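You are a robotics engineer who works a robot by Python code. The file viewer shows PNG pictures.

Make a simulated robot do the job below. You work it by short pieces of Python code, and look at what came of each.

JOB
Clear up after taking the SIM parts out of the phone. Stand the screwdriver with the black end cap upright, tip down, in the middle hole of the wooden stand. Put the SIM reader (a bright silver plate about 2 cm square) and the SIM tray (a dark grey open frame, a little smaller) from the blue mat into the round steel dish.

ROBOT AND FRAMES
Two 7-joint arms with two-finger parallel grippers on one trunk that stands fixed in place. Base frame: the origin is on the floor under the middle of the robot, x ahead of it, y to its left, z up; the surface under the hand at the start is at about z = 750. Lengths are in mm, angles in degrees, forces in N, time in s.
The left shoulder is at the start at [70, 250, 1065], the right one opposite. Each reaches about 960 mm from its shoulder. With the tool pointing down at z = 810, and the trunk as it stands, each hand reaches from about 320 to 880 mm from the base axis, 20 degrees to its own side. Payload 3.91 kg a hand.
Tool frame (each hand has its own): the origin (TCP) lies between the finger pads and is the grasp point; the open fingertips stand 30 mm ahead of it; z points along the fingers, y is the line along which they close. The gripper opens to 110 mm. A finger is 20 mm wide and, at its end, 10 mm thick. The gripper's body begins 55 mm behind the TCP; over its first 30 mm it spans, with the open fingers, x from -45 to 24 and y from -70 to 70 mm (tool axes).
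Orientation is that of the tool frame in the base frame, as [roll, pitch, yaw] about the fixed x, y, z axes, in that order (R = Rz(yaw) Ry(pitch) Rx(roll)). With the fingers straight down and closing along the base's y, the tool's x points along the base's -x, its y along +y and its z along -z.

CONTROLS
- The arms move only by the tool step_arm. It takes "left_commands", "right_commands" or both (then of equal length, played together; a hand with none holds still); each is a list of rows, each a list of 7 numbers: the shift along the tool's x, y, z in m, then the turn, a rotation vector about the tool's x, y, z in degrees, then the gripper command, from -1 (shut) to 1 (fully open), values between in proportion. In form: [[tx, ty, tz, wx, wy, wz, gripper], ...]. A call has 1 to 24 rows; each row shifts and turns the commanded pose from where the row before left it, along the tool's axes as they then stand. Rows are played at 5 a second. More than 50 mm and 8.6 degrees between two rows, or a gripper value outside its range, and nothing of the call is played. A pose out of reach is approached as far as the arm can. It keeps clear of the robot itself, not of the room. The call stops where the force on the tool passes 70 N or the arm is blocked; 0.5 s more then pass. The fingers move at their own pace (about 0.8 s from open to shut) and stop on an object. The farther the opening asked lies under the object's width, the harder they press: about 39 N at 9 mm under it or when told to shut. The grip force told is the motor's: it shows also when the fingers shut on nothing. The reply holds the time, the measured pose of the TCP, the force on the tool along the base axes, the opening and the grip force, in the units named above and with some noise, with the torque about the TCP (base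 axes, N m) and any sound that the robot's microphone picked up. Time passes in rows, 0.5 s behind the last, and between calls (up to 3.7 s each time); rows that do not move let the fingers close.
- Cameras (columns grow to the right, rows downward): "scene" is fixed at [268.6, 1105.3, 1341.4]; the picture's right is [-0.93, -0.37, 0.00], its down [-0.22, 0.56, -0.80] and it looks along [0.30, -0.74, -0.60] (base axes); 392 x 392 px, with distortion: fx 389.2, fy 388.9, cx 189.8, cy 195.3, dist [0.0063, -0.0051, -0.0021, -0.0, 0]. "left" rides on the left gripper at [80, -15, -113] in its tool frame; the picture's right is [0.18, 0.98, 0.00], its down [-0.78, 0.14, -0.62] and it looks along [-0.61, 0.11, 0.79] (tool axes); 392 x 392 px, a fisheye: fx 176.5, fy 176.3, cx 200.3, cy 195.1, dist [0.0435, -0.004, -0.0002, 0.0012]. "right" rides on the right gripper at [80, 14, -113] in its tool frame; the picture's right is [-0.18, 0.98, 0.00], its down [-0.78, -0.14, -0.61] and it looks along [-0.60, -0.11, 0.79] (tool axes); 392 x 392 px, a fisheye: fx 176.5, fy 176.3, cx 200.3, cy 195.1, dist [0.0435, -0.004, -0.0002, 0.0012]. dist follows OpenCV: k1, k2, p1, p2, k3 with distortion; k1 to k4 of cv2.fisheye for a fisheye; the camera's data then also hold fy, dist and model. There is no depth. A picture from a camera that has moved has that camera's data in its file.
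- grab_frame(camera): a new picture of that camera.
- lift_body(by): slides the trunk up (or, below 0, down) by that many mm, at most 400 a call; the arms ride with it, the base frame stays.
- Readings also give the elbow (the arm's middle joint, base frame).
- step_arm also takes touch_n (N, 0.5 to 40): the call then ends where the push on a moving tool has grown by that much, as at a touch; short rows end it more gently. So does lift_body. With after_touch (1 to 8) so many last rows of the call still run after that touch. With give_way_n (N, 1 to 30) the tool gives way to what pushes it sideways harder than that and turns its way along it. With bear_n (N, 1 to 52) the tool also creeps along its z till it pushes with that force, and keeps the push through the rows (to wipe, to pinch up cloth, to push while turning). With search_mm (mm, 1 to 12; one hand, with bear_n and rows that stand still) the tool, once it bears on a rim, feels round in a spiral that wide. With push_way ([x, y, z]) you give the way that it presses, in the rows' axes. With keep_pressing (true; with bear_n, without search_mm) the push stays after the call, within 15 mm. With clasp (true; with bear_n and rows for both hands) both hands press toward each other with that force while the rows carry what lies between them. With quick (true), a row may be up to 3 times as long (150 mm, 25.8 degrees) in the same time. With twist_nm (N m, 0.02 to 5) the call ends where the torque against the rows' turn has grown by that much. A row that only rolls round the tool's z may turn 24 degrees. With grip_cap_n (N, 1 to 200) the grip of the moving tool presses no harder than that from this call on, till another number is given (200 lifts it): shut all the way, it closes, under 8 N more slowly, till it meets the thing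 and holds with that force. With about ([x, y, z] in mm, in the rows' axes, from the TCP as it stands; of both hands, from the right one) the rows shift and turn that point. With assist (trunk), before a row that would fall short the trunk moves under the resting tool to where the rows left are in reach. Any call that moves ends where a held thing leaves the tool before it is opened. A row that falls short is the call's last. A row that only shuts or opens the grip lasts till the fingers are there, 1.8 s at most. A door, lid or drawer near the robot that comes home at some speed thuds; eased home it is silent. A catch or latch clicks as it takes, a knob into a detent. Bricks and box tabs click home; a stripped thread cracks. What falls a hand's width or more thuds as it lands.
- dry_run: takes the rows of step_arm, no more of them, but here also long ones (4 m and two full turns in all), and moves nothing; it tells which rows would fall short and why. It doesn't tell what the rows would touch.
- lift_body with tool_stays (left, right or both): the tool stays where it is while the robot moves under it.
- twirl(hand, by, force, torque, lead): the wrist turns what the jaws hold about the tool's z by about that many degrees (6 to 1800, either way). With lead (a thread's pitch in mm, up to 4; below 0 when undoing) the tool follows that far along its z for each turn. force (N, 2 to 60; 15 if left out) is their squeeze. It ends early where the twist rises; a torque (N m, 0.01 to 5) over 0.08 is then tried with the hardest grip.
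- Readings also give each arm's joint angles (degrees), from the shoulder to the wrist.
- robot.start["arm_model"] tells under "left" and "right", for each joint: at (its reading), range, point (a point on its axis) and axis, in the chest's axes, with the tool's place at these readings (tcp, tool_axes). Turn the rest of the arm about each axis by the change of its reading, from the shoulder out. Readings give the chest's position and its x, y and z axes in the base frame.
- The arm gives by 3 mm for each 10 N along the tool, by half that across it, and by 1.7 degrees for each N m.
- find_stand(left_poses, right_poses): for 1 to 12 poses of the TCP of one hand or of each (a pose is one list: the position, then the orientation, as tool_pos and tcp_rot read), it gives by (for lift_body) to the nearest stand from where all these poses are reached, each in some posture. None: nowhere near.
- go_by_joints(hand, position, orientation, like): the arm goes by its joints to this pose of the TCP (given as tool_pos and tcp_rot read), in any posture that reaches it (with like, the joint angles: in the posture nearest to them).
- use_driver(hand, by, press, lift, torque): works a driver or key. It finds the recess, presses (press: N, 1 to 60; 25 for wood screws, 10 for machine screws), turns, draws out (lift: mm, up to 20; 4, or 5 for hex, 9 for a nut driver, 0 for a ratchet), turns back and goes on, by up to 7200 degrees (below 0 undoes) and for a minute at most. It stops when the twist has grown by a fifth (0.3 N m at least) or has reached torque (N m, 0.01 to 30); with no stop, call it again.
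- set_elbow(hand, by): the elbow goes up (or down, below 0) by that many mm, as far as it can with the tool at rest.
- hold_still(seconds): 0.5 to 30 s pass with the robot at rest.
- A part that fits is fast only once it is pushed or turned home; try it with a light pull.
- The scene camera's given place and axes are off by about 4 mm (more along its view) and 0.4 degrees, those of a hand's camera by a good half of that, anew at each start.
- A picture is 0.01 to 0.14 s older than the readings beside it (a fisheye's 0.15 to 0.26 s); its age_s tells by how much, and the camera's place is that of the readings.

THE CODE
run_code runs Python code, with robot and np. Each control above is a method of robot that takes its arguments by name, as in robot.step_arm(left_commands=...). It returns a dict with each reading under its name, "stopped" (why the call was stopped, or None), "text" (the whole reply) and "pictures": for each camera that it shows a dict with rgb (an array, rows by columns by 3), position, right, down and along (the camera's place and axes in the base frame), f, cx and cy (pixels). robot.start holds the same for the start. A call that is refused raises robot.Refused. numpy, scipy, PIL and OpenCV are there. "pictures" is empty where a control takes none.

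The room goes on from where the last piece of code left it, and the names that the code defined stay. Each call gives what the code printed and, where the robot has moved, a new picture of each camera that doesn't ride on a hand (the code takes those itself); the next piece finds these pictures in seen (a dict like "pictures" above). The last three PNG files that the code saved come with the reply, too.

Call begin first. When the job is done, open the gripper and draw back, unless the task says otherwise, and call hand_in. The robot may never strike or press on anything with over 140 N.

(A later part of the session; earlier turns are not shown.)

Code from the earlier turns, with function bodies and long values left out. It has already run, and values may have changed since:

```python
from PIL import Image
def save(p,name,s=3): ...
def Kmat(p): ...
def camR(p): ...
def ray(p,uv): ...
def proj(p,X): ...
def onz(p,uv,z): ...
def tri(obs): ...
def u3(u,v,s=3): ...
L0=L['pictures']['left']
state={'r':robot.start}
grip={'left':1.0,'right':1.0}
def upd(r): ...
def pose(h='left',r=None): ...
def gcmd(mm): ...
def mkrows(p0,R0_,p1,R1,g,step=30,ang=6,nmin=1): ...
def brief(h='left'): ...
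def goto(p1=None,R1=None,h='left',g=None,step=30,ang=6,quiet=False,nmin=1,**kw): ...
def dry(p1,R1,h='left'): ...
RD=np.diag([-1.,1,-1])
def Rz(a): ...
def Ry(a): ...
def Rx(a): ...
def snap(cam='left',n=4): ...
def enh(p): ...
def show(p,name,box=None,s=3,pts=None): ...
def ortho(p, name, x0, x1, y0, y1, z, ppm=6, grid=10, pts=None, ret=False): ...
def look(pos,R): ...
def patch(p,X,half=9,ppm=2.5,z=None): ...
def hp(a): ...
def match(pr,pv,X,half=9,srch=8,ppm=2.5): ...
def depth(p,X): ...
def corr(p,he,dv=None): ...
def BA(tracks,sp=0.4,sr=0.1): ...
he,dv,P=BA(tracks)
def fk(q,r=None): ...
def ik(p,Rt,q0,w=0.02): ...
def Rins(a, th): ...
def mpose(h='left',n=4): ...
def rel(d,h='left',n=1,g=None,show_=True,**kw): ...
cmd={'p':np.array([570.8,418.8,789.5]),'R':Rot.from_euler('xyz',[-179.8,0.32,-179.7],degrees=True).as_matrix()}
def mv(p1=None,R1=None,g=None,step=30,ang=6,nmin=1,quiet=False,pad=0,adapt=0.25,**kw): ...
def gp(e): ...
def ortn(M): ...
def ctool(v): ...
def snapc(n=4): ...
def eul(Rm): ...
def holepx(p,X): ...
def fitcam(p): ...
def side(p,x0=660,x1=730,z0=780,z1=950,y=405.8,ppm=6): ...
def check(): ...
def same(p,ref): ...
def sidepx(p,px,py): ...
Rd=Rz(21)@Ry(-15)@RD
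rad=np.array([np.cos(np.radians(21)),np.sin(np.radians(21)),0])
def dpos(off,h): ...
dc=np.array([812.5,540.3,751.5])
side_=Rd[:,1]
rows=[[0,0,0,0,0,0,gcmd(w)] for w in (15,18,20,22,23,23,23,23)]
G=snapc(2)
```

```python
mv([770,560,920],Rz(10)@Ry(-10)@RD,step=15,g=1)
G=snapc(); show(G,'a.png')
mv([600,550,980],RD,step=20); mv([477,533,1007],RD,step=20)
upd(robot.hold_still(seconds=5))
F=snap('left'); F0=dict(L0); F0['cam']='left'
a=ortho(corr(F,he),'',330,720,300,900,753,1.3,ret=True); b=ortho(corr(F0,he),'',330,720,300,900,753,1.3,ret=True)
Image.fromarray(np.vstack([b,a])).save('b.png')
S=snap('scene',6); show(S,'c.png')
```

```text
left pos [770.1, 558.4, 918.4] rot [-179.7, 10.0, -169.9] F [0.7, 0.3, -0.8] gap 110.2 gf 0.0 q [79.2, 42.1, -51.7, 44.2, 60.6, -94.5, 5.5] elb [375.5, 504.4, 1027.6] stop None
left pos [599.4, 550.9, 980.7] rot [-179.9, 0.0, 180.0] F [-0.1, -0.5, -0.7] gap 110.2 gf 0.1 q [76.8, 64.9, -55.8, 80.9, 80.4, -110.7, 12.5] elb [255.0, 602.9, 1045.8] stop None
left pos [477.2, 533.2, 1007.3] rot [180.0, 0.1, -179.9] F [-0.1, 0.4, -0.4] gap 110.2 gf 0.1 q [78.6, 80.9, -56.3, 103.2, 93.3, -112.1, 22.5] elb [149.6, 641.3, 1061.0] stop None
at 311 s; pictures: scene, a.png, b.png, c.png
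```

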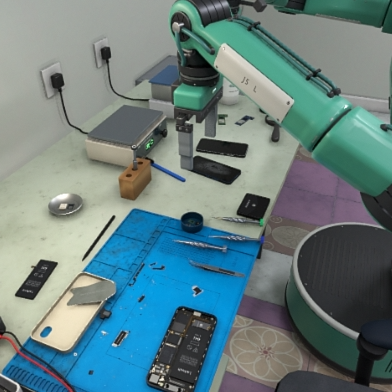

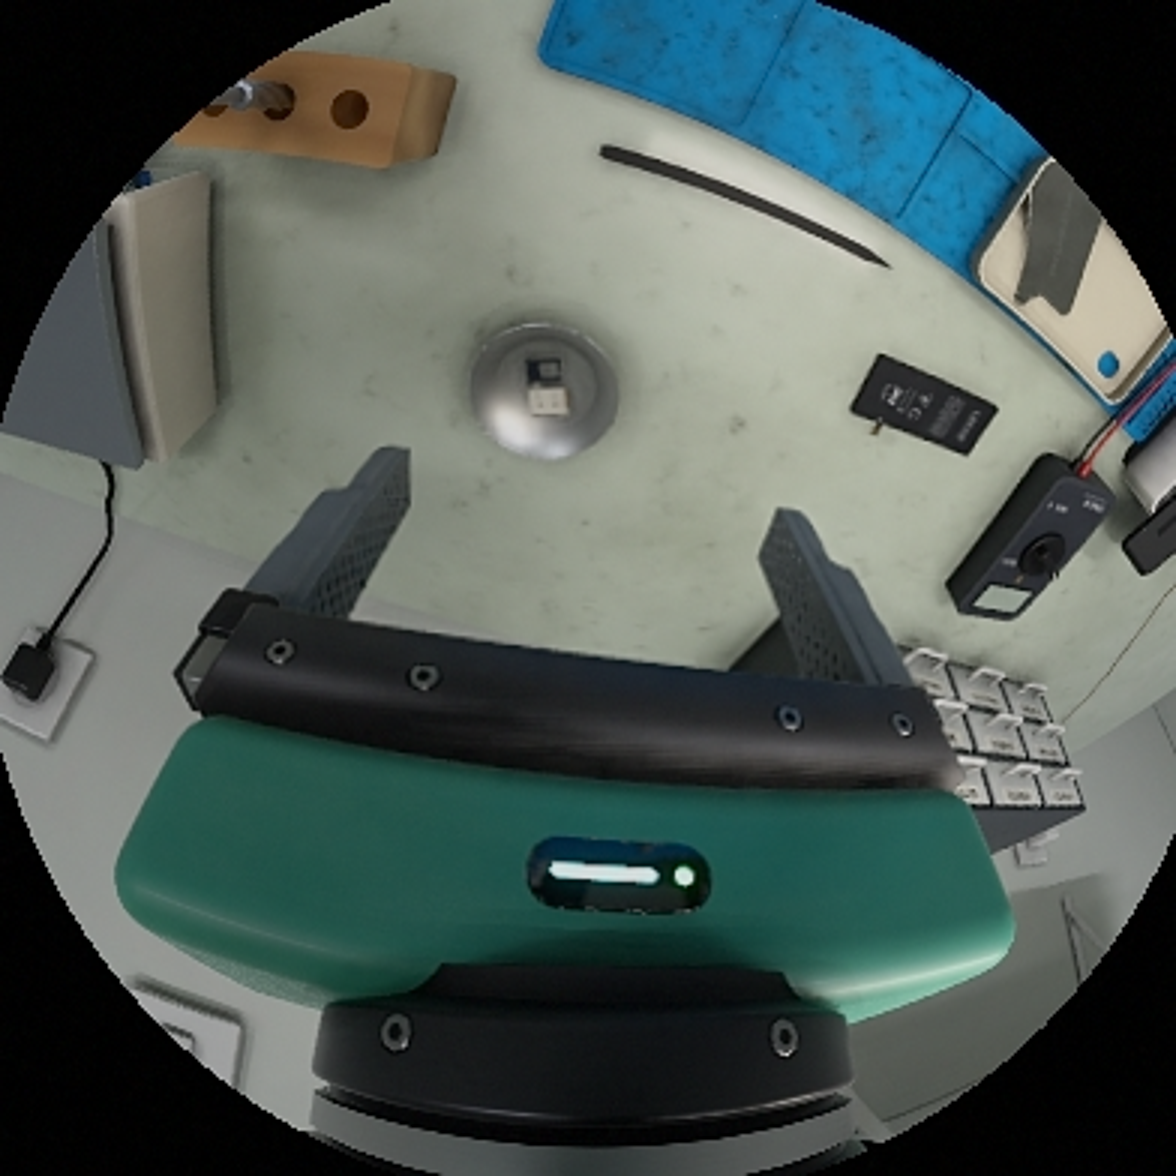

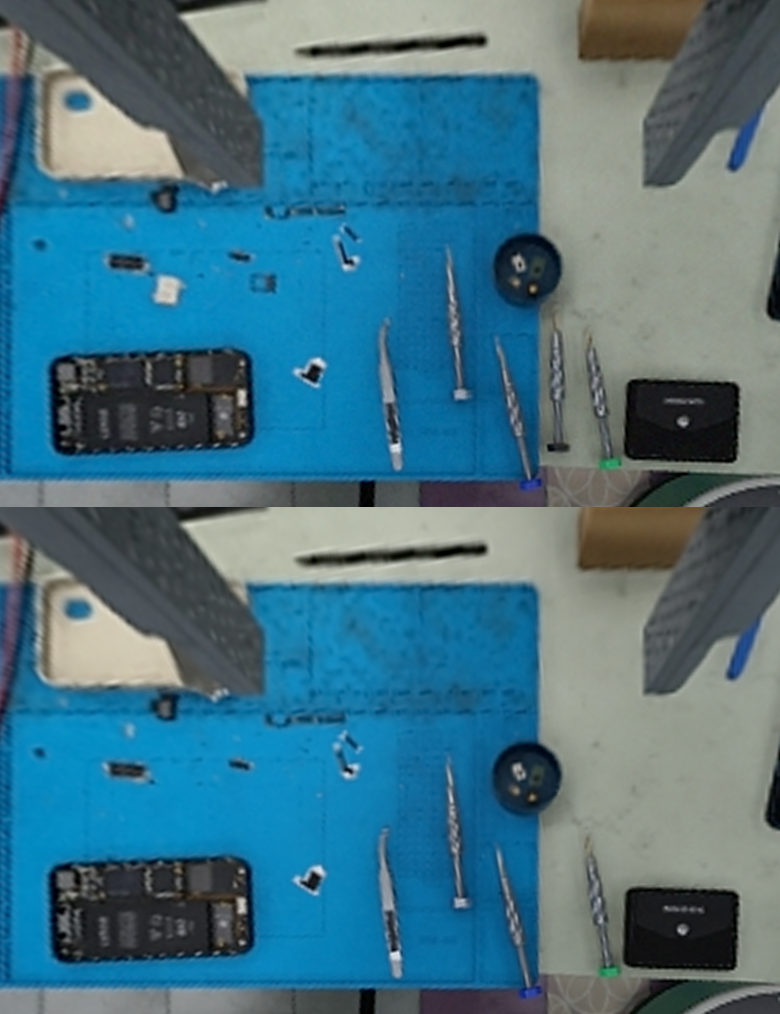

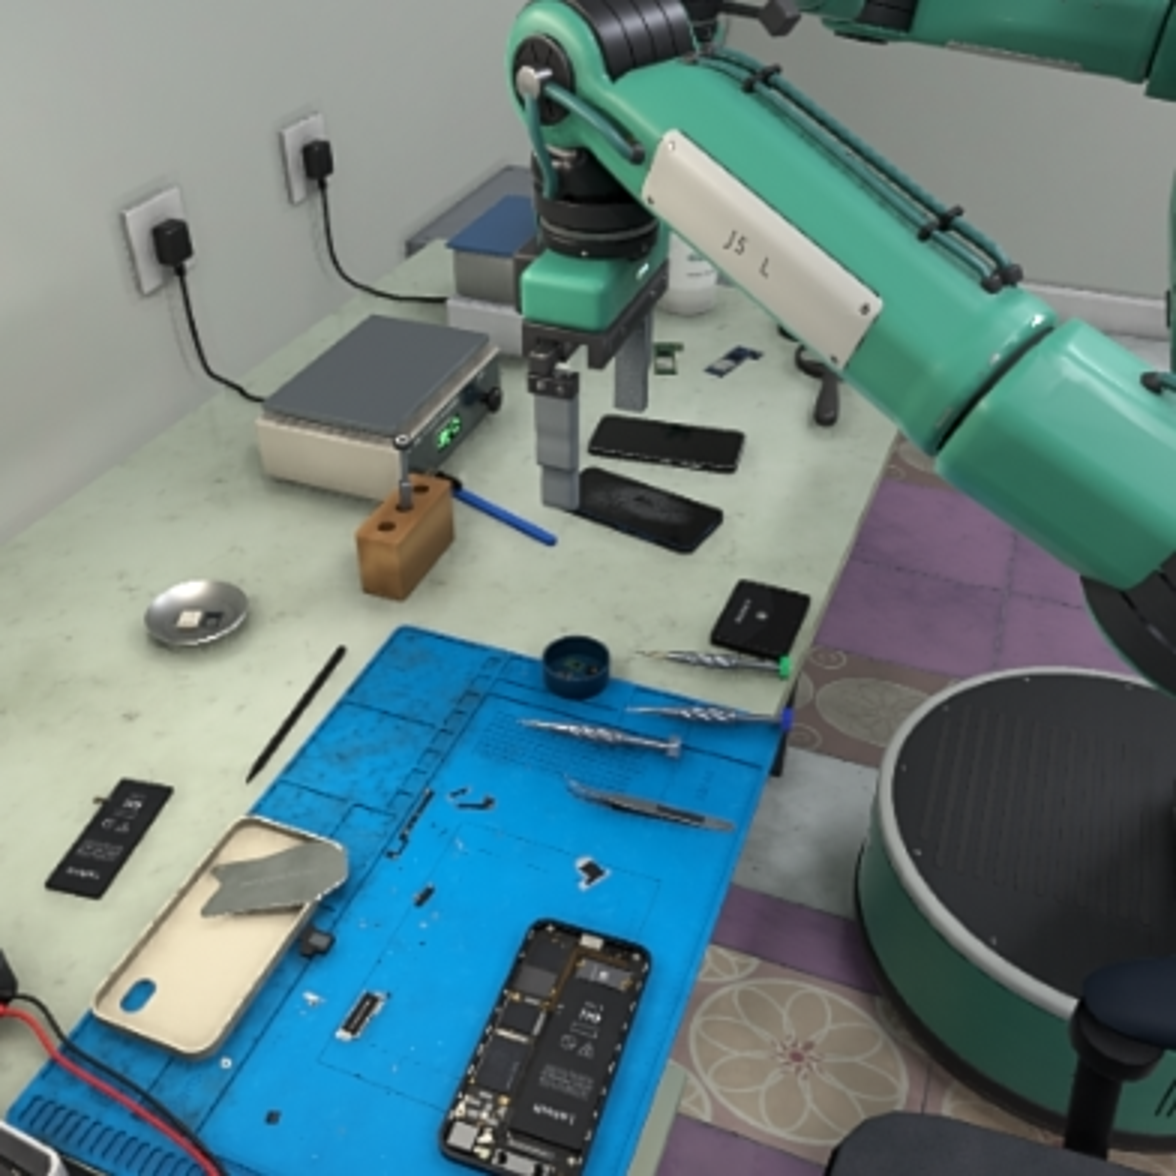

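Request:
hand_in()

```text
Handed in.
```

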